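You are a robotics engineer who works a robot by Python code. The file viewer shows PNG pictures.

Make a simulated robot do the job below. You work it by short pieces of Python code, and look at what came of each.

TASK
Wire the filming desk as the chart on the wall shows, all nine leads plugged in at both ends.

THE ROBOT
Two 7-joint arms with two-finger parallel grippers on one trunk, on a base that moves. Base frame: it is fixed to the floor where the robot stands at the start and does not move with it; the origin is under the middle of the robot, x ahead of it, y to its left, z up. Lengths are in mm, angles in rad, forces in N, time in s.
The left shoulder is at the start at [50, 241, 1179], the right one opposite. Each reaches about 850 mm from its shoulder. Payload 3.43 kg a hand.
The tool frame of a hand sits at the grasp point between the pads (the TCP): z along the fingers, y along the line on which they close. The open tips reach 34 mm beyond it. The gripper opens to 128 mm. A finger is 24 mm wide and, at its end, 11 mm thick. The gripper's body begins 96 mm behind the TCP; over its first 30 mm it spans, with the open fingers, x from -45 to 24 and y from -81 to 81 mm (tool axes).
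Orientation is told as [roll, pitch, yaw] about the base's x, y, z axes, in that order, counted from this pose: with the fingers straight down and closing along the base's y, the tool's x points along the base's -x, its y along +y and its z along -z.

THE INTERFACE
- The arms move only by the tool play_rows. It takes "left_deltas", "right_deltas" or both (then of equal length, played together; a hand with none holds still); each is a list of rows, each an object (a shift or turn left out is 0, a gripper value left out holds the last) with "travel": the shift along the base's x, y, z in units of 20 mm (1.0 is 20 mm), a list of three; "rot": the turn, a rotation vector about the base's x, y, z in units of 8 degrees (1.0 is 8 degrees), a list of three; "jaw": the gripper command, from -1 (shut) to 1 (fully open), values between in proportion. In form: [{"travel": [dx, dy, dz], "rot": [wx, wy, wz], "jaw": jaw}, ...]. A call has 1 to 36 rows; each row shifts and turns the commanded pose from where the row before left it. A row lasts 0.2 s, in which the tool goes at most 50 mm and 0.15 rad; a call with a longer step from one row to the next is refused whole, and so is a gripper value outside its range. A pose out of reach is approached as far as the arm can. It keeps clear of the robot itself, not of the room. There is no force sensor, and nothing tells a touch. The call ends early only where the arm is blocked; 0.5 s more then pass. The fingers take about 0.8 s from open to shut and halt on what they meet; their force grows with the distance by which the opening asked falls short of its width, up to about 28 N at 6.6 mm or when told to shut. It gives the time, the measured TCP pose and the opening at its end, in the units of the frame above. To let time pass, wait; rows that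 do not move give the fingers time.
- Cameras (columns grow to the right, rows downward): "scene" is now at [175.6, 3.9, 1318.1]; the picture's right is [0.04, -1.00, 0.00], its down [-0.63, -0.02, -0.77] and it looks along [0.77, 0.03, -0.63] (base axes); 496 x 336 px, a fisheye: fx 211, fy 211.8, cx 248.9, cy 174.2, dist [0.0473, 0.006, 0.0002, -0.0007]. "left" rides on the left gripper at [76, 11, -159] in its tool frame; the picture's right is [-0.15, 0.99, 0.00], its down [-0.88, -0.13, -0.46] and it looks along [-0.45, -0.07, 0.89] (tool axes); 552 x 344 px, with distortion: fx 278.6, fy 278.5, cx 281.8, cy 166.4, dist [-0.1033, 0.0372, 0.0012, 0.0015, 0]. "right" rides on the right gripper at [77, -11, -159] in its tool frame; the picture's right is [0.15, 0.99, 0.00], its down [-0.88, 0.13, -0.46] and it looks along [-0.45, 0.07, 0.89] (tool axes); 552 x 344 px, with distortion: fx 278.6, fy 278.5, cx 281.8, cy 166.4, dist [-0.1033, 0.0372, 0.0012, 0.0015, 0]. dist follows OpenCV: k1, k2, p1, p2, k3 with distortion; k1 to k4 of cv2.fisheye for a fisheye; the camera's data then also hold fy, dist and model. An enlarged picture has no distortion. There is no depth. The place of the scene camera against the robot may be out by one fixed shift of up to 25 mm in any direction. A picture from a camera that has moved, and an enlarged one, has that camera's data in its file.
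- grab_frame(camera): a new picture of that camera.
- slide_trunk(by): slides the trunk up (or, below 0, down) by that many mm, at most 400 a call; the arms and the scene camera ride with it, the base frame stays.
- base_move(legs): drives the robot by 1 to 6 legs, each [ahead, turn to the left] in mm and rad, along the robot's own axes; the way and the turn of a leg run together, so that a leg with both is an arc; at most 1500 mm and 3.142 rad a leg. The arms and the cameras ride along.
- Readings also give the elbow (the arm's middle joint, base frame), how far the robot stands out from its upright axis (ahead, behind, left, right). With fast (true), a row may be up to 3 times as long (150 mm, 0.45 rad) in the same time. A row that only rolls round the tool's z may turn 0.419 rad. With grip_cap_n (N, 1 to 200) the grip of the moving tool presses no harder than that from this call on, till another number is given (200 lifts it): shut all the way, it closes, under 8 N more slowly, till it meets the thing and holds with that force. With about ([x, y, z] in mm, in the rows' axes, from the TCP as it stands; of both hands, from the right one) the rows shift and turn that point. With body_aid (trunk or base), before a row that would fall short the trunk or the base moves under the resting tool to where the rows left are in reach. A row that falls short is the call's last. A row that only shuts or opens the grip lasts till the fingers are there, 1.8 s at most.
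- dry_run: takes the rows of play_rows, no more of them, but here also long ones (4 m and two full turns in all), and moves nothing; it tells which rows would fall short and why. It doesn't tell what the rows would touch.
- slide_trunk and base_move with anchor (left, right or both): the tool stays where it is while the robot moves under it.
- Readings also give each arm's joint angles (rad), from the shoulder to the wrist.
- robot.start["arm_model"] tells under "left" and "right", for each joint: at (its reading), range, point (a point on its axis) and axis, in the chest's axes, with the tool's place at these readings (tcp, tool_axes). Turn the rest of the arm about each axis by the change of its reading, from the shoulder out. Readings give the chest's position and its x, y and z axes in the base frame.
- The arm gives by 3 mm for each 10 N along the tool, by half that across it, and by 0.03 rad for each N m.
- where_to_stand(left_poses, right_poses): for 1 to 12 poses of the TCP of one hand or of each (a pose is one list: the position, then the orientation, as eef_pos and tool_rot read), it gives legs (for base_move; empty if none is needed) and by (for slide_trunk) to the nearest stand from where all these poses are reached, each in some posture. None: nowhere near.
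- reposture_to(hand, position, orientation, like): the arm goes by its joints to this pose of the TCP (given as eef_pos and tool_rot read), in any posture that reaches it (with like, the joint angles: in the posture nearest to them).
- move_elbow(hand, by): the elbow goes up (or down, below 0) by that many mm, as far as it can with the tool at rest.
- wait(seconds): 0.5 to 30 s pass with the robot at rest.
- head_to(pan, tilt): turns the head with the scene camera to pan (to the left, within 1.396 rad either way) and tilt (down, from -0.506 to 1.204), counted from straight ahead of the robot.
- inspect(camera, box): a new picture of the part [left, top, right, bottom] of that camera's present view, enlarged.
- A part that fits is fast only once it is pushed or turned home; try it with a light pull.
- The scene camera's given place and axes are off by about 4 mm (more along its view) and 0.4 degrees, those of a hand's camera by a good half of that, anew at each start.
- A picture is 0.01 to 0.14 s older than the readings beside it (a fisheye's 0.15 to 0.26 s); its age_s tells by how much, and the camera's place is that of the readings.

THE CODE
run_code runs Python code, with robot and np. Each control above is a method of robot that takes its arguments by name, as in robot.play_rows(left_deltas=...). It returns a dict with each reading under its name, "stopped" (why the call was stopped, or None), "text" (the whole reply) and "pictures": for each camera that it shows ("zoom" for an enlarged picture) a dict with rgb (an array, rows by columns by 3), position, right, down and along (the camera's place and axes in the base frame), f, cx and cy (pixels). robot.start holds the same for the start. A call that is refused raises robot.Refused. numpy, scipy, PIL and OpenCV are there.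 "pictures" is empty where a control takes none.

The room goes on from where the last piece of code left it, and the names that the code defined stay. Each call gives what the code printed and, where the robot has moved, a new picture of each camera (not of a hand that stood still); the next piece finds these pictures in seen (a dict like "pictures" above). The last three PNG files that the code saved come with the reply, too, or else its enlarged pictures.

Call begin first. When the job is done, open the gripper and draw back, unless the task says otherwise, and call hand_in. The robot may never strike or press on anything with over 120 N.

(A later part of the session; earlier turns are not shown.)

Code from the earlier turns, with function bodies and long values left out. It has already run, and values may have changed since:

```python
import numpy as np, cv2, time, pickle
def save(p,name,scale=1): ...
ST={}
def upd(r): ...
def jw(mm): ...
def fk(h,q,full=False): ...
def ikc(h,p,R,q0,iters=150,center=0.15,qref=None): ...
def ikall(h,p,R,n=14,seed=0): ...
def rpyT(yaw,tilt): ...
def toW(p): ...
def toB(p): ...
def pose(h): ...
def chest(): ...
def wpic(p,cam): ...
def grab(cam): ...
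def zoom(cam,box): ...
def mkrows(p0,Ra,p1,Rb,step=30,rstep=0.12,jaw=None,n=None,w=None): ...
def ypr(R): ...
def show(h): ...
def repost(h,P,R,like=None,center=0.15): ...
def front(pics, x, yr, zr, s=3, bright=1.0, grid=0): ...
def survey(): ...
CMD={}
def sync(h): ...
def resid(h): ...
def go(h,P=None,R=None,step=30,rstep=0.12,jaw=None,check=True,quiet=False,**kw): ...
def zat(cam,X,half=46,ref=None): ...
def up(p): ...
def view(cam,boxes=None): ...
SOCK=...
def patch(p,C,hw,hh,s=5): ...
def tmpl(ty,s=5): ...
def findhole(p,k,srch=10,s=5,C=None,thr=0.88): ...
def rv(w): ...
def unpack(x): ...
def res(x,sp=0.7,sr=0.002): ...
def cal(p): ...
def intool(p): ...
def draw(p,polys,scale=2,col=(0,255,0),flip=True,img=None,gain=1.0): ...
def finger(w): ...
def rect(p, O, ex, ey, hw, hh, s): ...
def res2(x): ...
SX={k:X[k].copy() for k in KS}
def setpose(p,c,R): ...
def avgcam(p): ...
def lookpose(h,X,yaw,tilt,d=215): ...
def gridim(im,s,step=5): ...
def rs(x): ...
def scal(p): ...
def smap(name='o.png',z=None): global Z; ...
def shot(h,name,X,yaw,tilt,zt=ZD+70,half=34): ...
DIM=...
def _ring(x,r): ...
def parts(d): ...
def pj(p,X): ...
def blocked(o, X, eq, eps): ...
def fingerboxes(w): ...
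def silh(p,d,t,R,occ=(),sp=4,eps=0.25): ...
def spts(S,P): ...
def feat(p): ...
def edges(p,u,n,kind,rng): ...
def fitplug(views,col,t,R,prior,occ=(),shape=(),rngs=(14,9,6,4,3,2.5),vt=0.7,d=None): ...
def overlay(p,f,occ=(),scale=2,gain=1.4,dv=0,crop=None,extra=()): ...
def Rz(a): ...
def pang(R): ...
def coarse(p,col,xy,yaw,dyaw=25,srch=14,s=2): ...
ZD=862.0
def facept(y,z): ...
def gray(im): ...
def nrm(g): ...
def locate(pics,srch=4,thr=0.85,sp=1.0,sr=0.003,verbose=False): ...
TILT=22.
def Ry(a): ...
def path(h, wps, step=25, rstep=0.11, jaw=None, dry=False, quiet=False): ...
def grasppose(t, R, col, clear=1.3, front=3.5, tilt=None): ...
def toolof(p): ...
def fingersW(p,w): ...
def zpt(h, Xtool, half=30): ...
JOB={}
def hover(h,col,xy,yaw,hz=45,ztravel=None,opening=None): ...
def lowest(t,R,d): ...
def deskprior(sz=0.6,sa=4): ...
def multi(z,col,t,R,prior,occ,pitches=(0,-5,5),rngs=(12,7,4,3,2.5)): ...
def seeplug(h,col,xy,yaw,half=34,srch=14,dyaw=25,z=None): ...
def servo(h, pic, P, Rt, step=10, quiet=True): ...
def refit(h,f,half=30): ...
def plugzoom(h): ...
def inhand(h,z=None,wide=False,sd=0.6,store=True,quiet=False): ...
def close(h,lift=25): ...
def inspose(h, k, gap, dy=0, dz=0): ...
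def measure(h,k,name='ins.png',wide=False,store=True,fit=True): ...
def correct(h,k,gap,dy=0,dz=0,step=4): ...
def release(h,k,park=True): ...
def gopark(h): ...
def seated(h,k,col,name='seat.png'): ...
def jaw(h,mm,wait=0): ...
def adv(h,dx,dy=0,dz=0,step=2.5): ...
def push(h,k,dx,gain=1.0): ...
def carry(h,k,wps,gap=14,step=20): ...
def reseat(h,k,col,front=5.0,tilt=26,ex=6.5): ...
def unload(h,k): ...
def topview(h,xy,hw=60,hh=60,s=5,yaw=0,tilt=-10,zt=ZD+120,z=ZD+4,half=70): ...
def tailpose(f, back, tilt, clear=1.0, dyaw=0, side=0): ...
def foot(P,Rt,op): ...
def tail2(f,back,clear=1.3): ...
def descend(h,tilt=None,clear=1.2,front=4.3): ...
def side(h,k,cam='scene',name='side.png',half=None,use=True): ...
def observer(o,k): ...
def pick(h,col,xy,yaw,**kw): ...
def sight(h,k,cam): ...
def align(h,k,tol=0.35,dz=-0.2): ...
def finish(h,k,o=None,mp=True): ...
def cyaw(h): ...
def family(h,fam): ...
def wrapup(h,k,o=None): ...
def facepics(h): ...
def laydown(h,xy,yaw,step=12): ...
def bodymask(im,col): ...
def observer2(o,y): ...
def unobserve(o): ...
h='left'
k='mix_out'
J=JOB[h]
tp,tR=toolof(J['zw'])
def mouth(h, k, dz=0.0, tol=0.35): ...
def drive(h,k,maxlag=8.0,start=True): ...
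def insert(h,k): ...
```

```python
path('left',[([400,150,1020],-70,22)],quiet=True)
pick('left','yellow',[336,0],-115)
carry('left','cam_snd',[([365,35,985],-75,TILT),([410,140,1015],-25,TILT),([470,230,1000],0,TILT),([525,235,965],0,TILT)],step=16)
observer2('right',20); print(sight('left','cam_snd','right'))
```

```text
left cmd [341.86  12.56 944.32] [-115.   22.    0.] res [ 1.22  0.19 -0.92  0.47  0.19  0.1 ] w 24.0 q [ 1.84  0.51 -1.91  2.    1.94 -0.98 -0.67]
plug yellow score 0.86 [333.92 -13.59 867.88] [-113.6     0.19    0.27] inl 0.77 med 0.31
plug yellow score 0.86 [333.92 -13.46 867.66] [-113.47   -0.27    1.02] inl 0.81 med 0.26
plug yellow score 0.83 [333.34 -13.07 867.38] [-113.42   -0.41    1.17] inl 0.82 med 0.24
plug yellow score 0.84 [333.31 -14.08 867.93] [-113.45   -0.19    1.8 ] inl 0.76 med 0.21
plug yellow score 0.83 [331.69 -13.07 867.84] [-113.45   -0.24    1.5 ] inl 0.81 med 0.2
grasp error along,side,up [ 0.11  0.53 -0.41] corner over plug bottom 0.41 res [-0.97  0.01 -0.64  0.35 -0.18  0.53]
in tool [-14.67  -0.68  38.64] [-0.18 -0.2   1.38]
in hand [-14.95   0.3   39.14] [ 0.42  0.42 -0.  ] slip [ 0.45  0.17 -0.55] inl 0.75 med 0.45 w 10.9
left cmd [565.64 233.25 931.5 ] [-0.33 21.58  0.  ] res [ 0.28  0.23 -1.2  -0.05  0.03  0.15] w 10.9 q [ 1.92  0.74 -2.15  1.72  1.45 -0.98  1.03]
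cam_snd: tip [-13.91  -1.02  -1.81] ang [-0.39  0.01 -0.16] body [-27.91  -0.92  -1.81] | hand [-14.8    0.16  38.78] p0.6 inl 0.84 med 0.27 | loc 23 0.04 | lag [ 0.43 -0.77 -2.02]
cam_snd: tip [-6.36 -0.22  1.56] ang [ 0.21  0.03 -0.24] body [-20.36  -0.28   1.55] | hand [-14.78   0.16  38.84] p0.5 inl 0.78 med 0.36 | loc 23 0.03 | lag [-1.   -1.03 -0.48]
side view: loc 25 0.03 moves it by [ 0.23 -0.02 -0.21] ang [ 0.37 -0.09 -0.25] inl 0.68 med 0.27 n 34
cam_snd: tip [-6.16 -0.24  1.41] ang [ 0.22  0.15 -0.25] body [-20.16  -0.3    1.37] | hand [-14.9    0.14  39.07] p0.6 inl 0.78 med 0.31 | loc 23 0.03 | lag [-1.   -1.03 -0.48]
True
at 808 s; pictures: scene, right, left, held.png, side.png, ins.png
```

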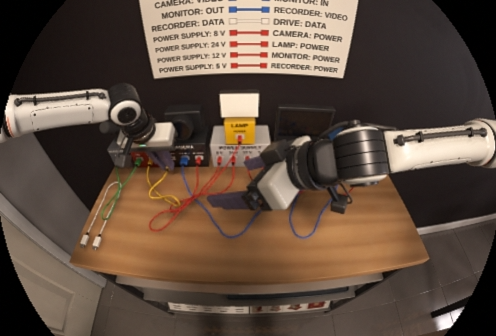

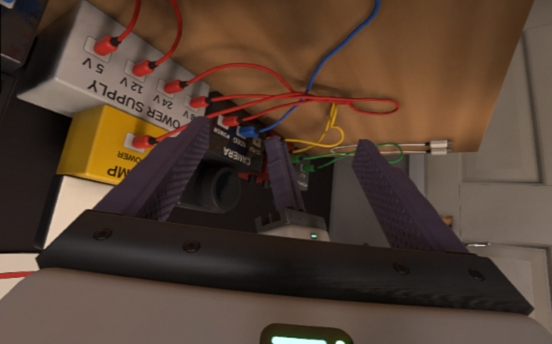

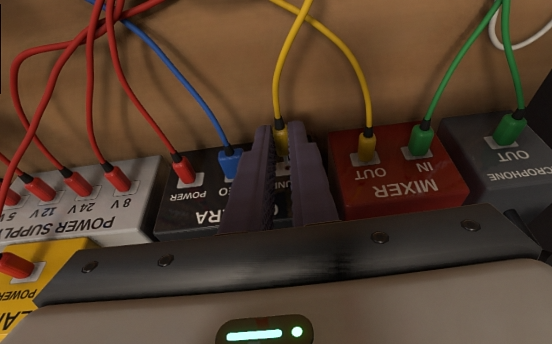

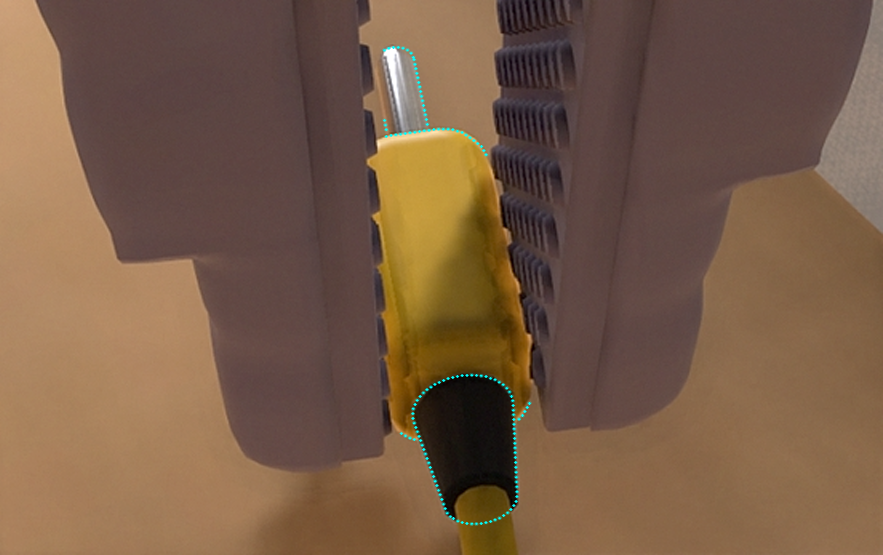

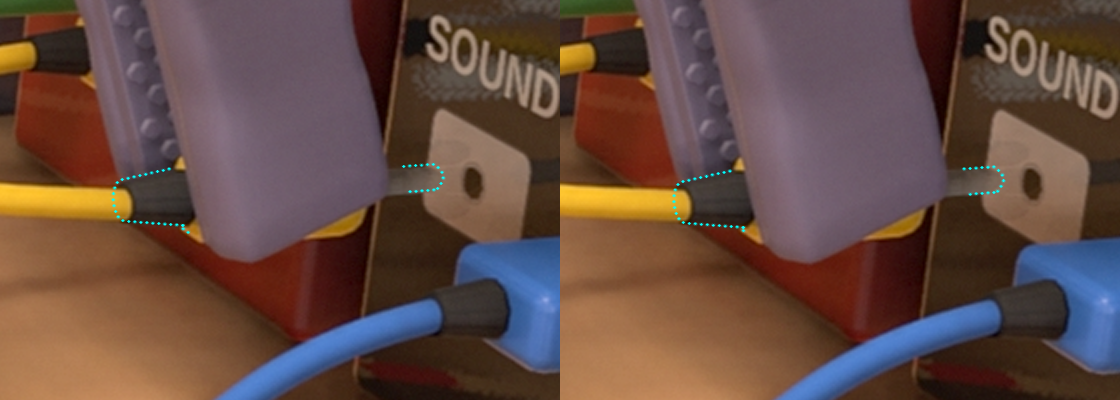

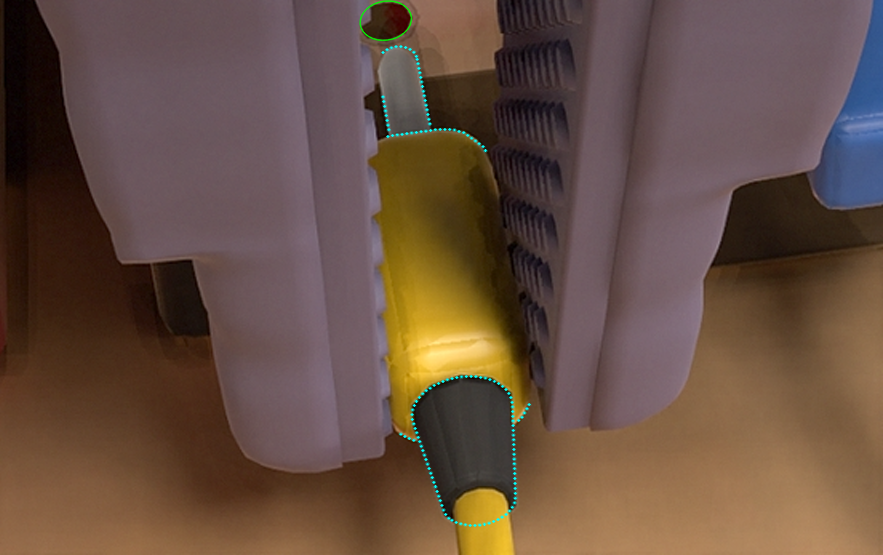

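```python
finish('left','cam_snd','right')
```

```text
cam_snd: tip [-2.64 -0.57 -0.13] ang [0.22 0.19 0.35] body [-16.64  -0.62  -0.17] | hand [-14.9    0.15  39.06] p0.7 inl 0.74 med 0.36 | loc 22 0.04 | lag [-1.5  -1.94 -0.73]
cam_snd: tip [-2.65  0.12 -0.13] ang [0.21 0.13 0.34] body [-16.65   0.07  -0.16] | hand [-14.9    0.15  39.07] p0.6 inl 0.74 med 0.33 | loc 23 0.04 | lag [-1.5  -1.68 -0.8 ]
cam_snd: tip [-1.14  0.89  0.04] ang [0.28 0.07 0.32] body [-15.14   0.82   0.03] | hand [-14.89   0.16  39.08] p0.6 inl 0.77 med 0.37 | loc 23 0.04 | lag [-1.47 -0.86 -0.68]
cam_snd: tip [-1.1  -0.25 -0.02] ang [0.28 0.11 0.33] body [-15.1   -0.32  -0.05] | hand [-14.89   0.16  39.08] p0.6 inl 0.76 med 0.39 | loc 23 0.04 | lag [-1.9  -1.29 -0.74]
cam_snd: tip [ 2.59 -0.02  0.18] ang [ 0.32 -0.02  0.37] body [-11.41  -0.1    0.19] | hand [-14.88   0.16  39.09] p0.6 inl 0.79 med 0.33 | loc 23 0.04 | lag [-2.54 -1.11 -0.45]
cam_snd: tip [ 6.13 -0.03 -0.3 ] ang [-0.17 -0.94 -0.06] body [-7.87  0.01 -0.08] | hand [-14.71   0.16  39.33] p-0.2 inl 0.86 med 0.32 | loc 21 0.03 | lag [-2.34 -0.7  -0.33]
cam_snd: tip [ 7.61 -0.02 -0.28] ang [-0.16 -0.91 -0.06] body [-6.39  0.02 -0.06] | hand [-14.71   0.17  39.33] p-0.1 inl 0.84 med 0.32 | loc 23 0.04 | lag [-4.31 -0.6  -0.27]
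cam_snd: tip [ 8.98 -0.11 -0.29] ang [-0.32 -1.35  0.01] body [-5.02 -0.03  0.04] | hand [-14.71   0.11  39.33] p-0.1 inl 0.78 med 0.31 | loc 23 0.03 | lag [-6.16 -0.53  0.1 ]
cam_snd: tip [13.53  0.05  0.19] ang [ 0.44 -0.19  0.17] body [-0.47 -0.06  0.24] | hand [-14.88   0.19  39.08] p0.6 inl 0.80 med 0.35 | loc 23 0.03 | lag [-5.24 -0.9  -0.03]
cam_snd: tip [13.86  0.08  0.14] ang [ 0.4  -0.22  0.14] body [-0.14 -0.02  0.19] | hand [-14.88   0.19  39.08] p0.6 inl 0.80 med 0.37 | loc 23 0.04 | lag [-6.64 -0.92 -0.01]
cam_snd: tip [13.88 -0.05  0.16] ang [-0.11 -0.34  0.34] body [-0.12 -0.03  0.24] | hand [-14.88   0.16  39.08] p0.6 inl 0.80 med 0.35 | loc 23 0.04 | lag [-8.3  -0.89  0.14]
cam_snd: tip [13.89 -0.02  0.2 ] ang [-0.06 -0.39  0.06] body [-0.11 -0.01  0.29] | hand [-14.88   0.17  39.07] p0.6 inl 0.79 med 0.36 | loc 22 0.03 | lag [-0.85 -1.13 -0.66]
light pull: holds
SEATED cam_snd yellow body front vs socket [-0.14  0.04  0.1 ] [-0.05 -0.89  3.15] inl 0.87
at 825 s; pictures: scene, right, left, seat.png, a.png, o.png
```

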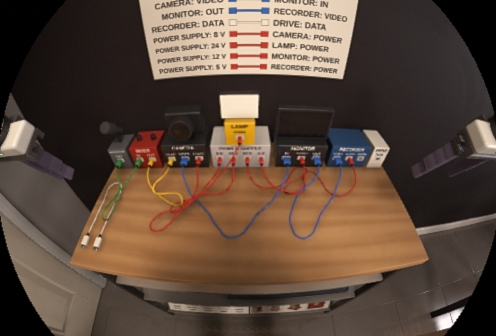

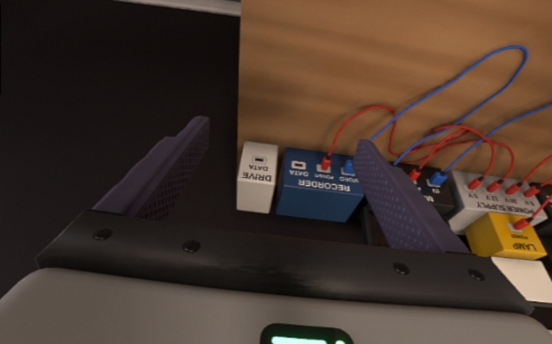

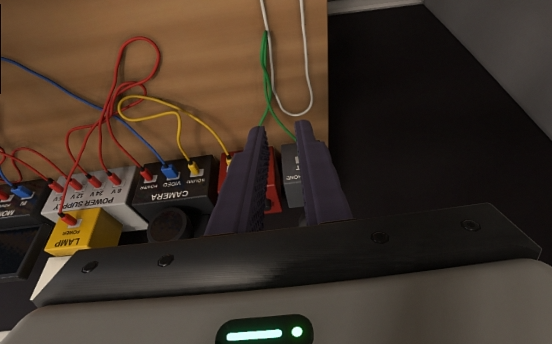

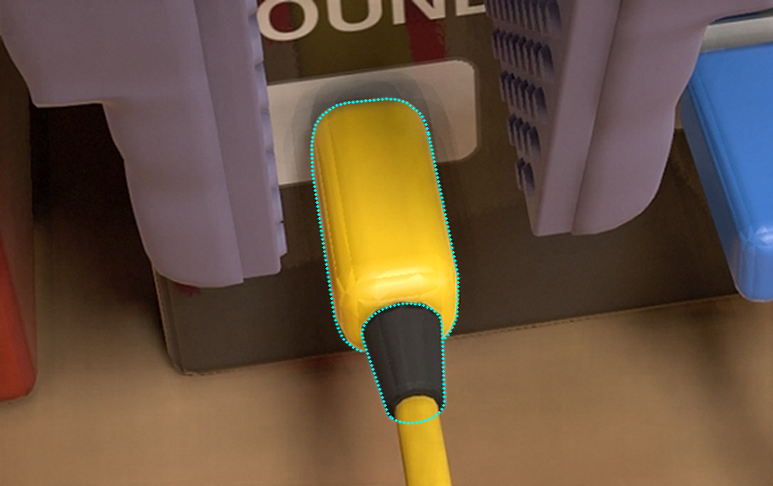

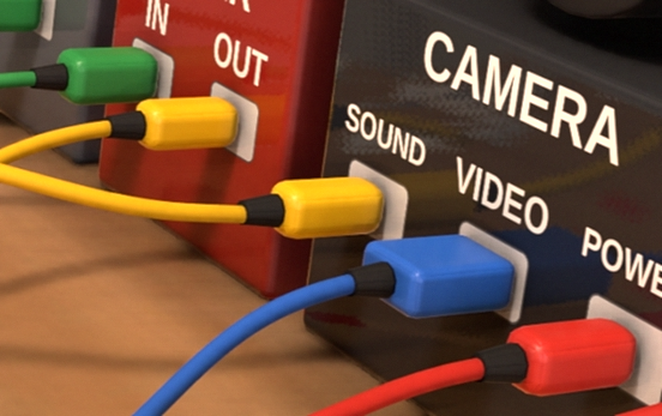

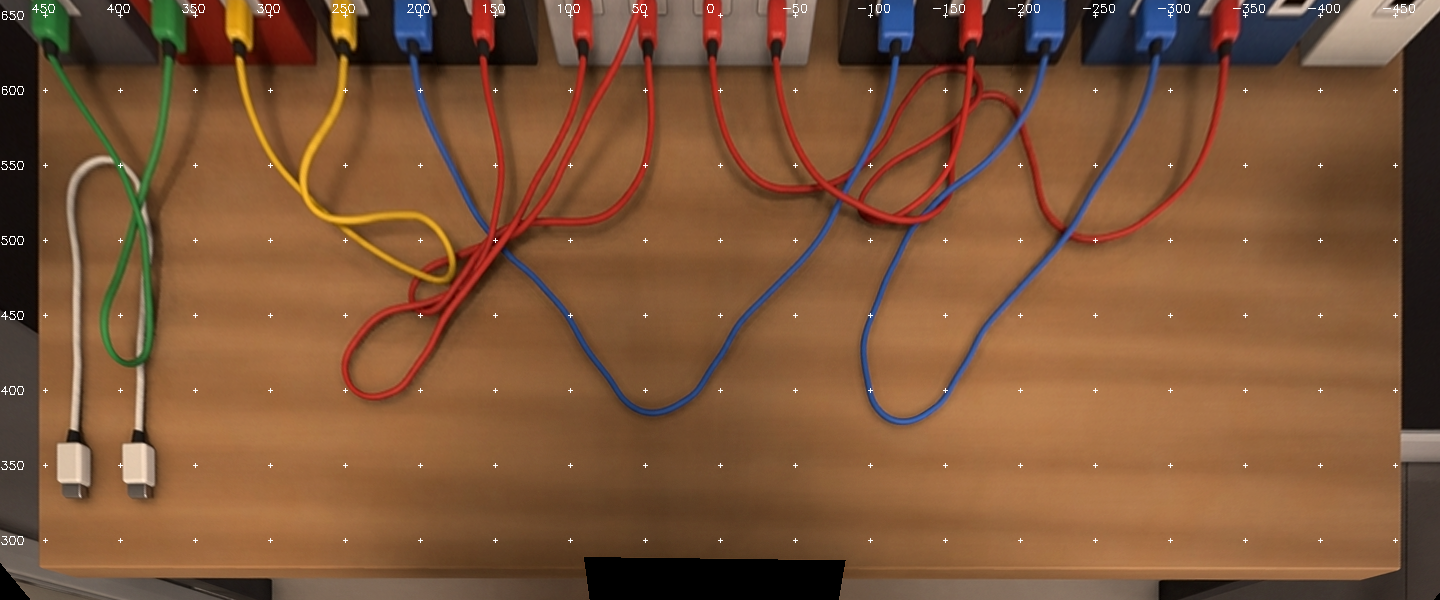

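```python
print(DIM['white'],DIM['blue']); print(SX['rec_dat'],SX['drv'],SOCK['rec_dat'],SOCK['drv'])
print(np.round(ST['left_joint angles'],2), CMD['left'][0], cyaw('left'))
path('left',[([400,380,1020],-90,22),([350,388,990],-180,22),([345,388,900],-180,22)],dry=True)
```

```text
{'L': 26.9, 'w': 16, 'h': 10, 'r': 2.6, 'Lp': 9, 'pw': 12, 'ph': 4.5, 'cy': 0.8, 'cz': 1.4, 'flat': 1, 'r1': 3.9, 'r2': 2.68, 'Lr': 8.8} {'L': 26.9, 'w': 20, 'h': 11, 'r': 2.65, 'Lp': 9, 'pw': 14, 'ph': 4.5, 'cy': 0.8, 'cz': 1.4, 'flat': 1, 'r1': 3.9, 'r2': 2.68, 'Lr': 8.8}
[ 622.93 -354.37  900.6 ] [ 623.04 -421.43  900.6 ] [-354, 'us'] [-420, 'us']
[ 2.38  1.61 -1.97  2.2   1.54 -1.57  0.61] [ 400.  400. 1080.] 0.0
at 825 s; pictures: scene
```

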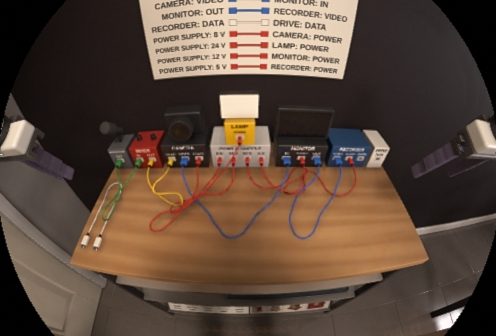

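```python
r=path('left',[([400,380,1020],-90,22),([350,388,990],-180,22),([345,388,900],-180,22)],dry=True); print(r if not isinstance(r,dict) else r['text'][:400])
path('left',[([400,380,1020],-90,22)],step=35,rstep=0.14)
hover('left','white',(350,388),-180)
print(np.round(ST['left_joint angles'],2))
```

```text
every row is in reach
left cmd [ 400.  380. 1020.] [-90.  22.  -0.] res [-1.19  0.25 -2.1  -0.    0.16  0.16] w 20.7 q [ 2.15  1.43 -2.03  1.76  2.03 -1.54 -1.23]
left cmd [363.86 388.   944.32] [-180.   22.    0.] res [-0.09 -0.67 -1.82  0.32 -0.17  0.2 ] w 27.8 q [ 1.96  1.16 -2.13  1.73  1.88 -1.68 -2.62]
plug white score 0.96 [335.83 389.04 873.11] [-179.39   13.26   -1.78] inl 0.43 med 0.45
[ 1.96  1.16 -2.13  1.73  1.88 -1.68 -2.62]
at 832 s; pictures: scene, left, hover.png
```

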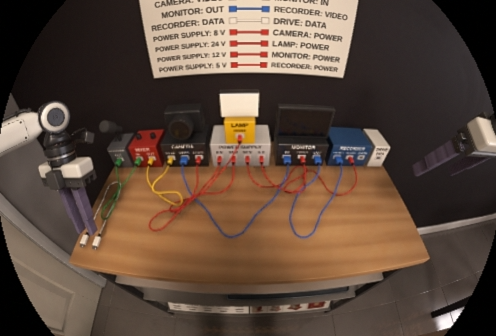

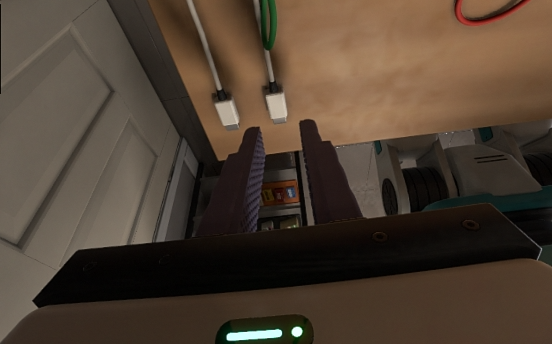

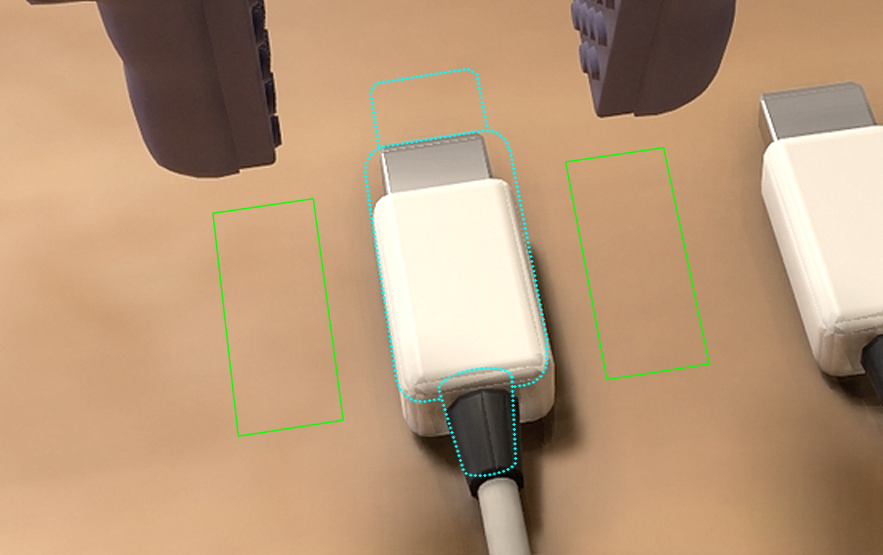

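```python
J=JOB['left']; f=J['f']; z=f['pic']; occ=f['occ']
best=None
for dx in (2,4,5,6,8):
    t=np.array([335.83+dx,389.04,ZD+5]); 
    g=fitplug([z],'white',t,Rz(-179.4),deskprior(),occ,rngs=(10,7,4,3,2.5))
    print(dx,g['t'],pang(g['R']),round(g['inl'],2),round(g['med'],2))
    if best is None or g['inl']>best['inl']: best=g
print(best.keys())
g2=fitplug([z],'white',best['t'],best['R'],deskprior(0.2,1.0),occ,shape=('L','w','h','r','Lp','pw'),rngs=(7,4,3,2.5))
print(g2['t'],pang(g2['R']),g2['inl'],g2['med'],g2['d'])
save(overlay(z,best,occ,scale=1.8,gain=1.0),'a.png'); save(overlay(z,g2,occ,scale=1.8,gain=1.0),'b.png')
im=z['rgb']; print(im.shape)
```

```text
2 [338.78 389.2  867.22] [-179.34   -0.26   -0.51] 0.85 0.19
4 [338.78 389.2  867.22] [-179.34   -0.26   -0.51] 0.85 0.19
5 [338.78 389.2  867.22] [-179.34   -0.25   -0.51] 0.85 0.19
6 [338.79 389.2  867.23] [-179.34   -0.26   -0.53] 0.85 0.19
8 [344.19 389.42 866.74] [179.02  -9.38  -1.52] 0.41 0.6
dict_keys(['t', 'R', 'd', 'dv', 'inl', 'n', 'med', 'col'])
[338.71 389.22 867.12] [-179.39   -0.31   -0.16] 0.8959530813562773 0.1372792835596296 {'L': np.float64(26.926327229186192), 'w': np.float64(15.981354487553007), 'h': np.float64(10.158433229721192), 'r': np.float64(2.568860030051602), 'Lp': np.float64(9.009441378258915), 'pw': np.float64(11.710702885562338), 'ph': 4.5, 'cy': 0.8, 'cz': 1.4, 'flat': 1, 'r1': 3.9, 'r2': 2.68, 'Lr': 8.8}
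(347, 552, 3)
at 832 s; pictures: a.png, b.png
```

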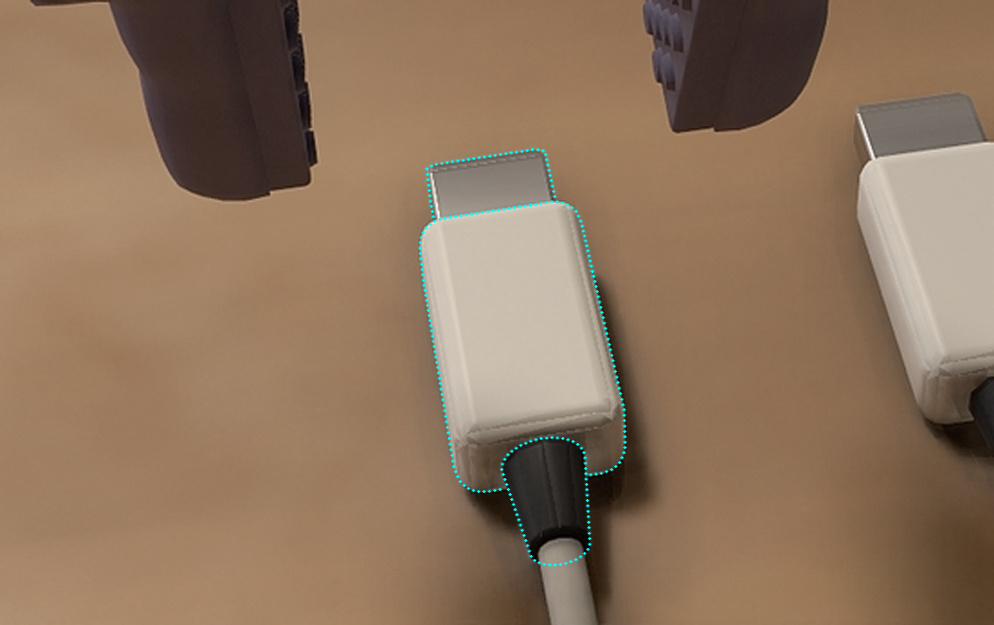

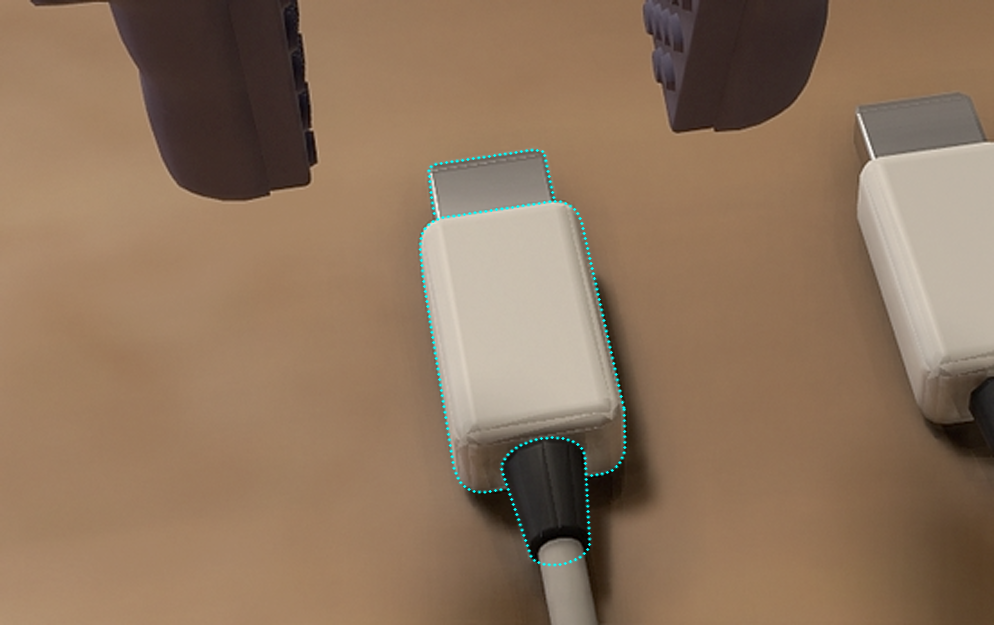

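```python
_bm3=bodymask
def bodymask(im,col):
    m=_bm3(im,col)
    if col=='white' and m.sum()>50:
        s=cv2.GaussianBlur(im.astype(np.float32),(0,0),1.0).sum(2); m=m&(s>0.76*np.percentile(s[m],90))
    return m
f=seeplug('left','white',(352,389),-180)
J=JOB['left']; print(J.keys())
if f['inl']<0.7:
    best['pic']=z; best['occ']=occ; f=best
J['f']=f
descend('left')
```

```text
plug white score 0.78 [338.81 389.19 867.24] [-179.33   -0.29   -0.63] inl 0.86 med 0.19
dict_keys(['col', 'f', 'op'])
plug white score 0.74 [338.37 390.59 867.  ] [-179.32   -0.29   -0.32] inl 0.88 med 0.16
plug white score 0.72 [339.18 389.47 866.57] [-179.37   -0.15   -0.42] inl 0.88 med 0.12
grasp error along,side,up [0.1  0.44 0.6 ] corner over plug bottom 1.56 res [ 0.15 -0.34 -1.48  0.45 -0.21  0.2 ]
in tool [-13.88  -0.3   40.57] [-0.07  0.03 -0.12]
at 834 s; pictures: scene, left, low.png
```

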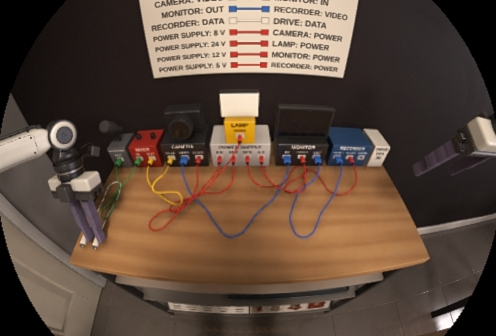

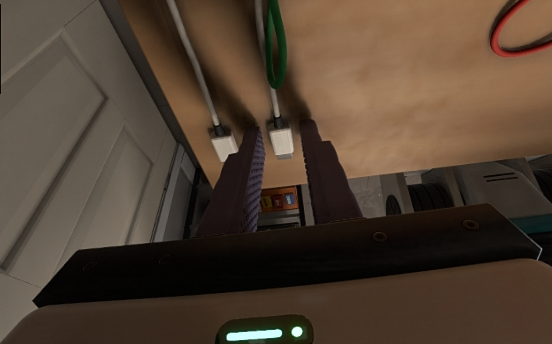

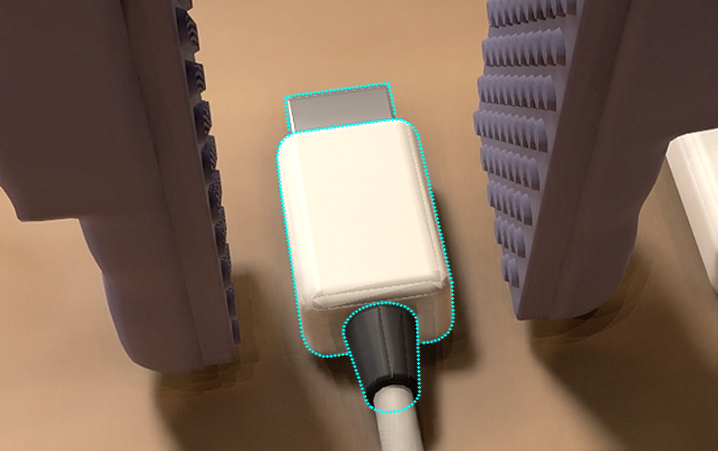

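```python
close('left')
print(CMD['left'][0])
path('left',[([345,340,935],-140,22),([345,270,940],-105,22),([345,170,945],-90,22)],step=18,quiet=False)
smap()
```

```text
in hand [-14.72   0.38  40.97] [0.37 0.16 0.65] slip [ 0.93  0.26 -0.1 ] inl 0.84 med 0.19 w 14.9
[366.65 390.95 925.38]
left cmd [345. 170. 945.] [-90.  22.  -0.] res [-0.76 -0.22 -1.    0.11  0.37  0.13] w 14.9 q [ 2.02  1.11 -2.13  2.27  1.83 -1.   -0.54]
at 841 s; pictures: scene, left, held.png, o.png
```

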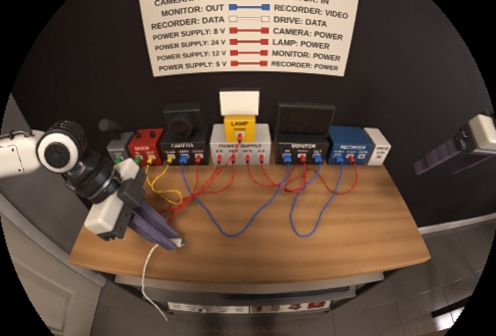

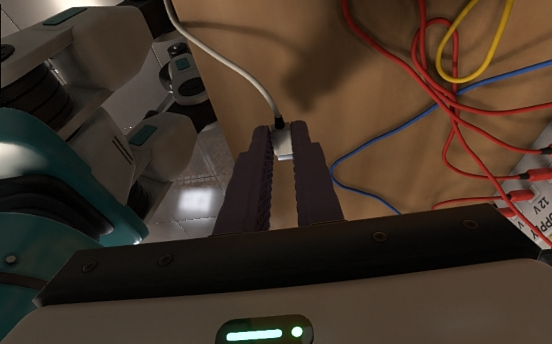

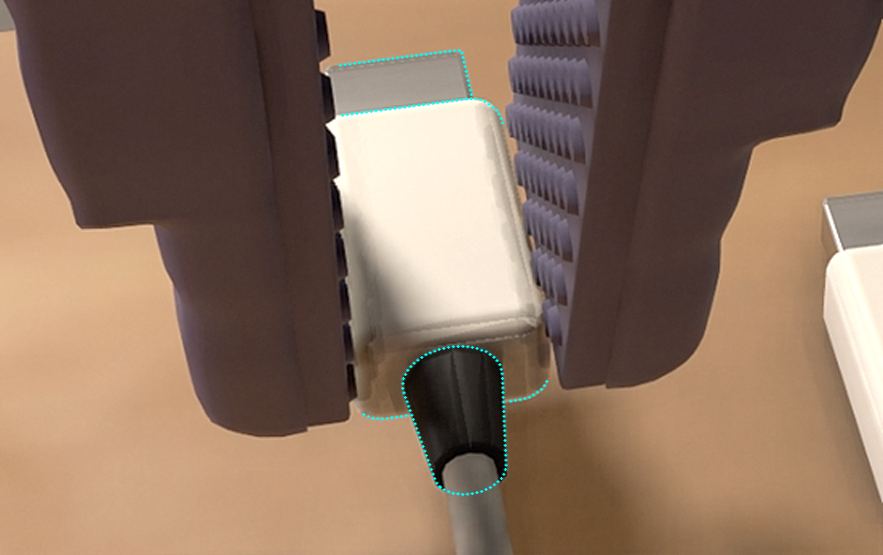

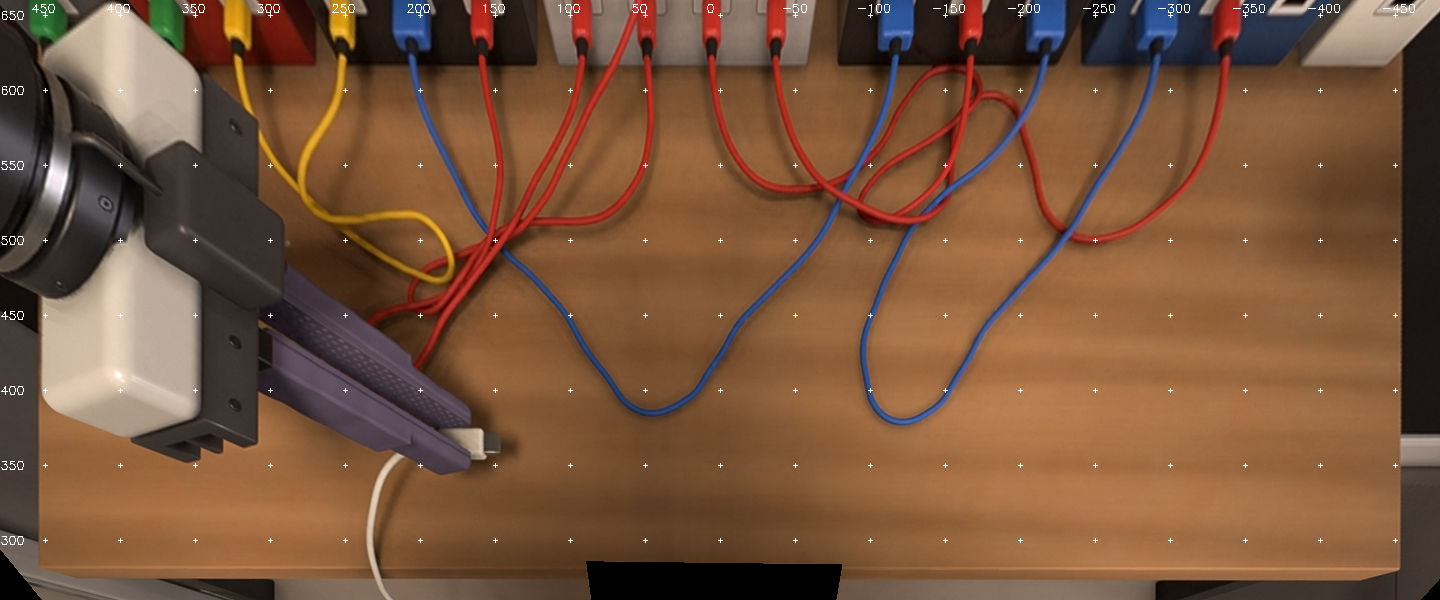

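```python
z=zoom('scene',[110,225,230,336]); save(np.clip(z['rgb']*1.8,0,255).astype(np.uint8),'a.png',1.8)
p=grab('left'); save(np.clip(p['rgb']*1.8,0,255).astype(np.uint8),'b.png',1.8)
print({k:ST[k] for k in ST if 'stand' in k or 'chest' in k or 'trunk' in k or 'elbow' in k})
```

```text
{'left_elbow': [308.2, 435.5, 1236.2], 'right_elbow': [336.7, -631.7, 1184.0], 'trunk travel left (down, up)': [-350.0, 51.0], 'stands out': [428.0, 280.0, 579.0, 613.0], 'chest position': [191.7, -96.2, 1177.1], 'chest axes': [[0.9898, 0.1425, 0.0001], [-0.1425, 0.9898, -0.0001], [-0.0001, 0.0, 1.0]]}
at 846 s; pictures: a.png, b.png
```

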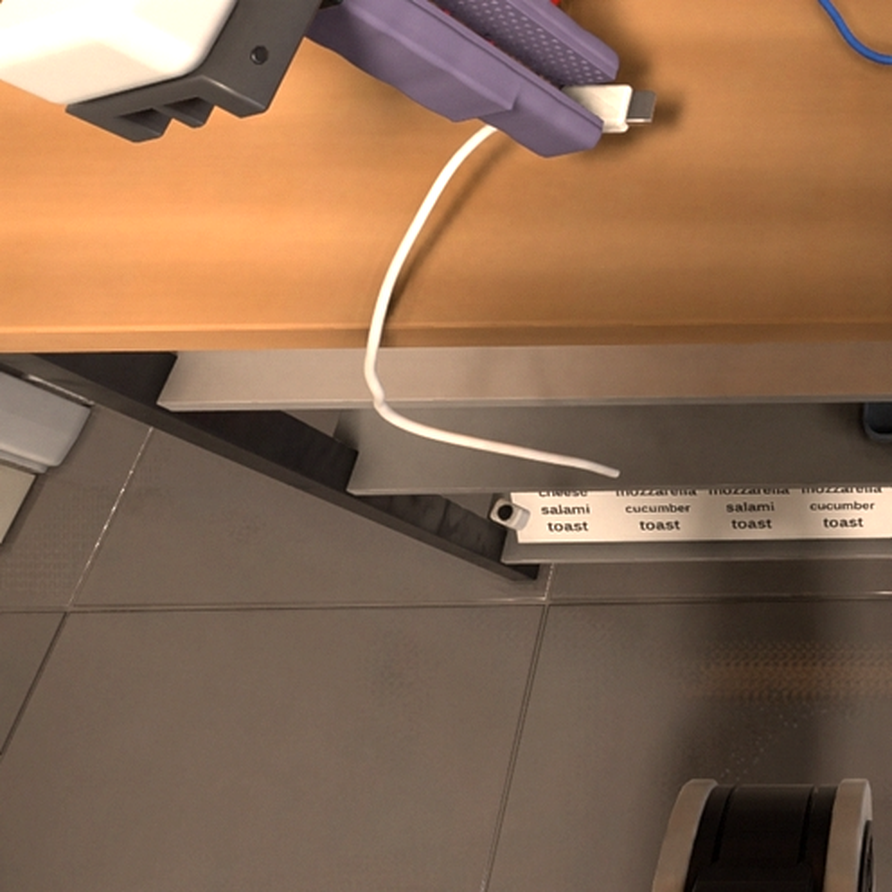

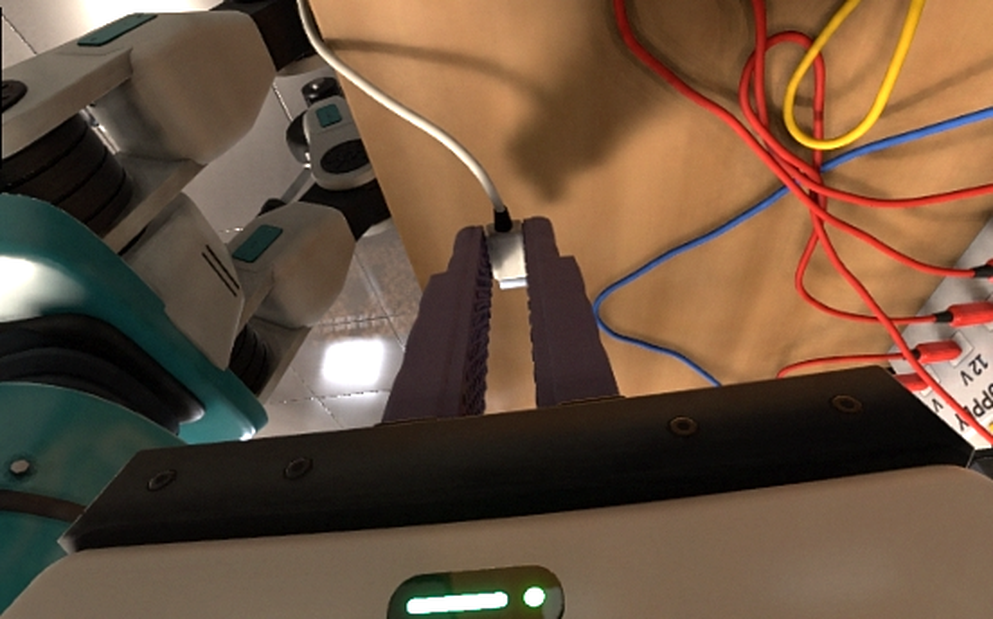

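```python
ims=[]
for i in range(3):
    upd(robot.wait(seconds=4))
    z=zoom('scene',[135,265,215,336]); ims.append(np.clip(z['rgb']*1.8,0,255).astype(np.uint8))
save(np.hstack(ims),'a.png',1.0)
```

```text
at 862 s; pictures: scene, a.png
```

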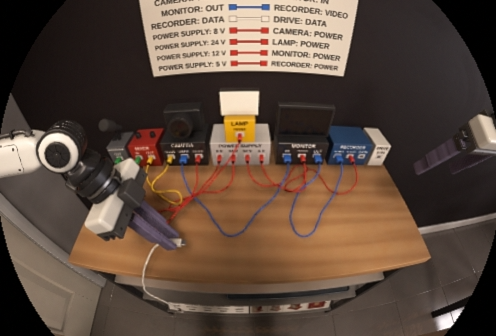

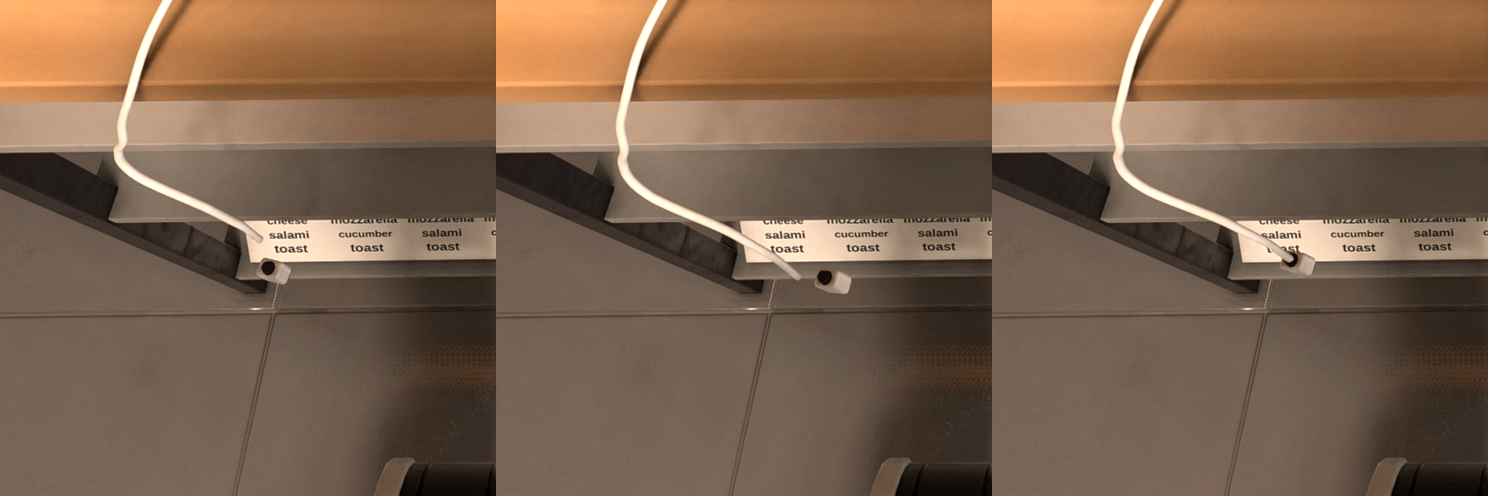

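```python
for wps in ([([345,220,1100],-45,22),([345,240,1370],0,22)],
            [([345,220,1100],-45,22),([345,240,1370],0,22),([470,200,1370],0,22),([480,-100,1370],-30,22),([470,-280,1360],-45,22)],
            [([345,220,1100],-45,22),([345,240,1370],0,22),([470,200,1370],0,22),([480,-100,1370],-30,22),([470,-280,1360],-45,35)],
            [([345,220,1100],-45,22),([345,240,1370],0,22),([470,200,1370],0,22),([480,-100,1370],0,22),([480,-250,1360],0,22)]):
    try: print(path('left',wps,dry=True,step=60,rstep=0.3))
    except Exception as e: print('ERR',e)
print(toB([0,0,0]),toB([400,0,0]), toW(ST['chest position']), toW(grab('scene')['position']) )
```

```text
every row is in reach
left hand would fall short: row 17, 18, 19, 20, 21 (row 17: the arm would meet the robot's body; short by 30.0 mm and 0.052 rad; no clear posture reaches the last pose from here; with body_aid the robot looks for a place from which the rows are in reach)
left hand would fall short: row 17, 18, 19, 20, 21 (row 17: the arm would meet the robot's body; short by 30.0 mm and 0.052 rad; no clear posture reaches the last pose from here; it does with the tool turned by [-0.314, -0.419, 0.0] rad about the base axes; with body_aid the robot looks for a place from which the rows are in reach)
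left hand would fall short: row 16, 17, 18, 19, 20 (row 16: the arm would meet the robot's body; short by 10.0 mm and 0.0 rad; no clear posture reaches the last pose from here; with body_aid the robot looks for a place from which the rows are in reach)
[192. -97.   0.] [587.4 -36.5   0. ] [  -0.08    0.82 1177.1 ] [  -7.93   98.63 1304.8 ]
at 862 s; pictures: scene
```

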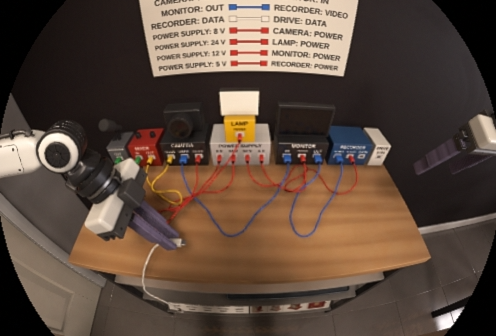

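```python
for tl in (50,65,80):
  for yaw in (-45,-65):
    for y in (-200,-300):
        wps=[([350,220,1100],-45,22),([350,240,1350],-20,45),([480,150,1340],-30,tl),([480,-50,1340],yaw,tl),([450,y,1330],yaw,tl),([420,y,1230],yaw,tl),([370,-60,1030],yaw,35)]
        try: print(tl,yaw,y,path('left',wps,dry=True,step=70,rstep=0.3)[:150])
        except Exception as e: print('ERR',e)
```

```text
50 -45 -200 every row is in reach
50 -45 -300 left hand would fall short: row 17, 18, 19, 20 (row 17: the arm would meet the robot's body; short by 42.0 mm and 0.0 rad; another posture of the arm 
50 -65 -200 every row is in reach
50 -65 -300 left hand would fall short: row 17, 18 (row 17: the arm would meet the robot's body; short by 26.0 mm and 0.0 rad; another posture of the arm reaches 
65 -45 -200 every row is in reach
65 -45 -300 left hand would fall short: row 19 (row 19: the arm would meet the robot's body; short by 26.0 mm and 0.0 rad; another posture of the arm reaches the 
65 -65 -200 every row is in reach
65 -65 -300 every row is in reach
80 -45 -200 every row is in reach
80 -45 -300 every row is in reach
80 -65 -200 every row is in reach
80 -65 -300 every row is in reach
at 862 s; pictures: scene
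```

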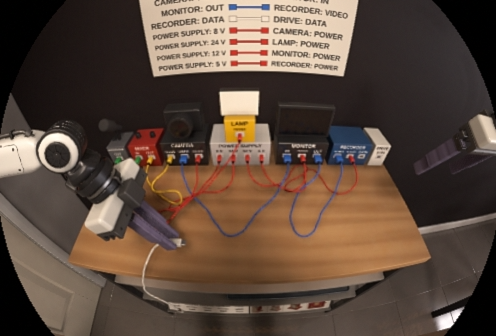

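```python
wps=[([335,195,1020],-70,22),([315,230,1150],-25,22),([315,250,1250],0,22),([315,250,1350],0,22)]
print(path('left',wps,dry=True,step=40,rstep=0.2))
path('left',wps[:2],step=10,rstep=0.05)
z=zoom('scene',[60,150,246,336]); save(np.clip(z['rgb']*1.6,0,255).astype(np.uint8),'a.png',1.5)
```

```text
every row is in reach
left cmd [ 315.  230. 1150.] [-25.  22.  -0.] res [-1.35  1.01 -3.7  -0.29  0.26  0.22] w 14.9 q [ 2.59  1.26 -1.81  2.38  2.07 -1.56  0.74]
at 867 s; pictures: scene, left, a.png
```

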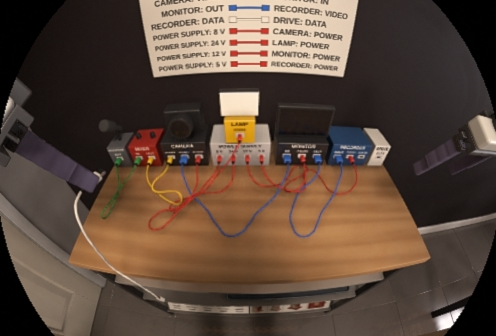

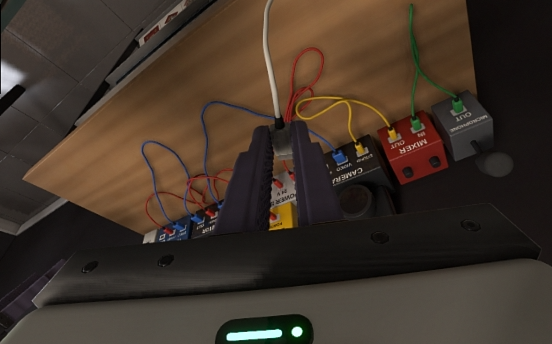

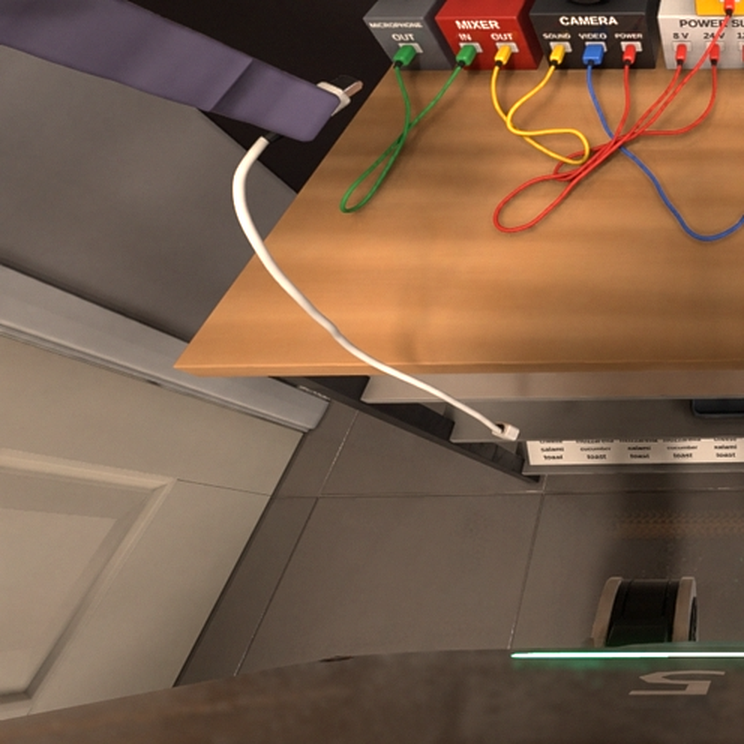

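```python
path('left',wps[2:],step=10,rstep=0.05)
wr=[([380,-470,1080],40,35),([380,-540,1060],85,55)]
r=path('right',wr,dry=True); print(r)
if 'every row' in r: path('right',wr,step=30,rstep=0.14,jaw=1)
upd(robot.wait(seconds=3))
z=zoom('scene',[60,150,246,336]); save(np.clip(z['rgb']*1.6,0,255).astype(np.uint8),'a.png',1.5)
pr=avgcam(grab('right')); save(np.clip(up(pr)*1.6,0,255).astype(np.uint8),'b.png',2)
```

```text
left cmd [ 315.  250. 1350.] [ 0. 22.  0.] res [-2.78  0.76 -1.6  -0.27  0.34  0.19] w 14.9 q [ 2.8   0.87 -1.67  1.73  2.23 -2.01  1.  ]
every row is in reach
right cmd [ 380. -540. 1060.] [85. 55.  0.] res [ 0.21  0.08 -1.3   0.38 -0.26 -0.24] w 128.0 q [ 1.86  1.34 -1.96  0.72  2.57 -2.   -1.93]
at 879 s; pictures: scene, right, left, a.png, b.png
```

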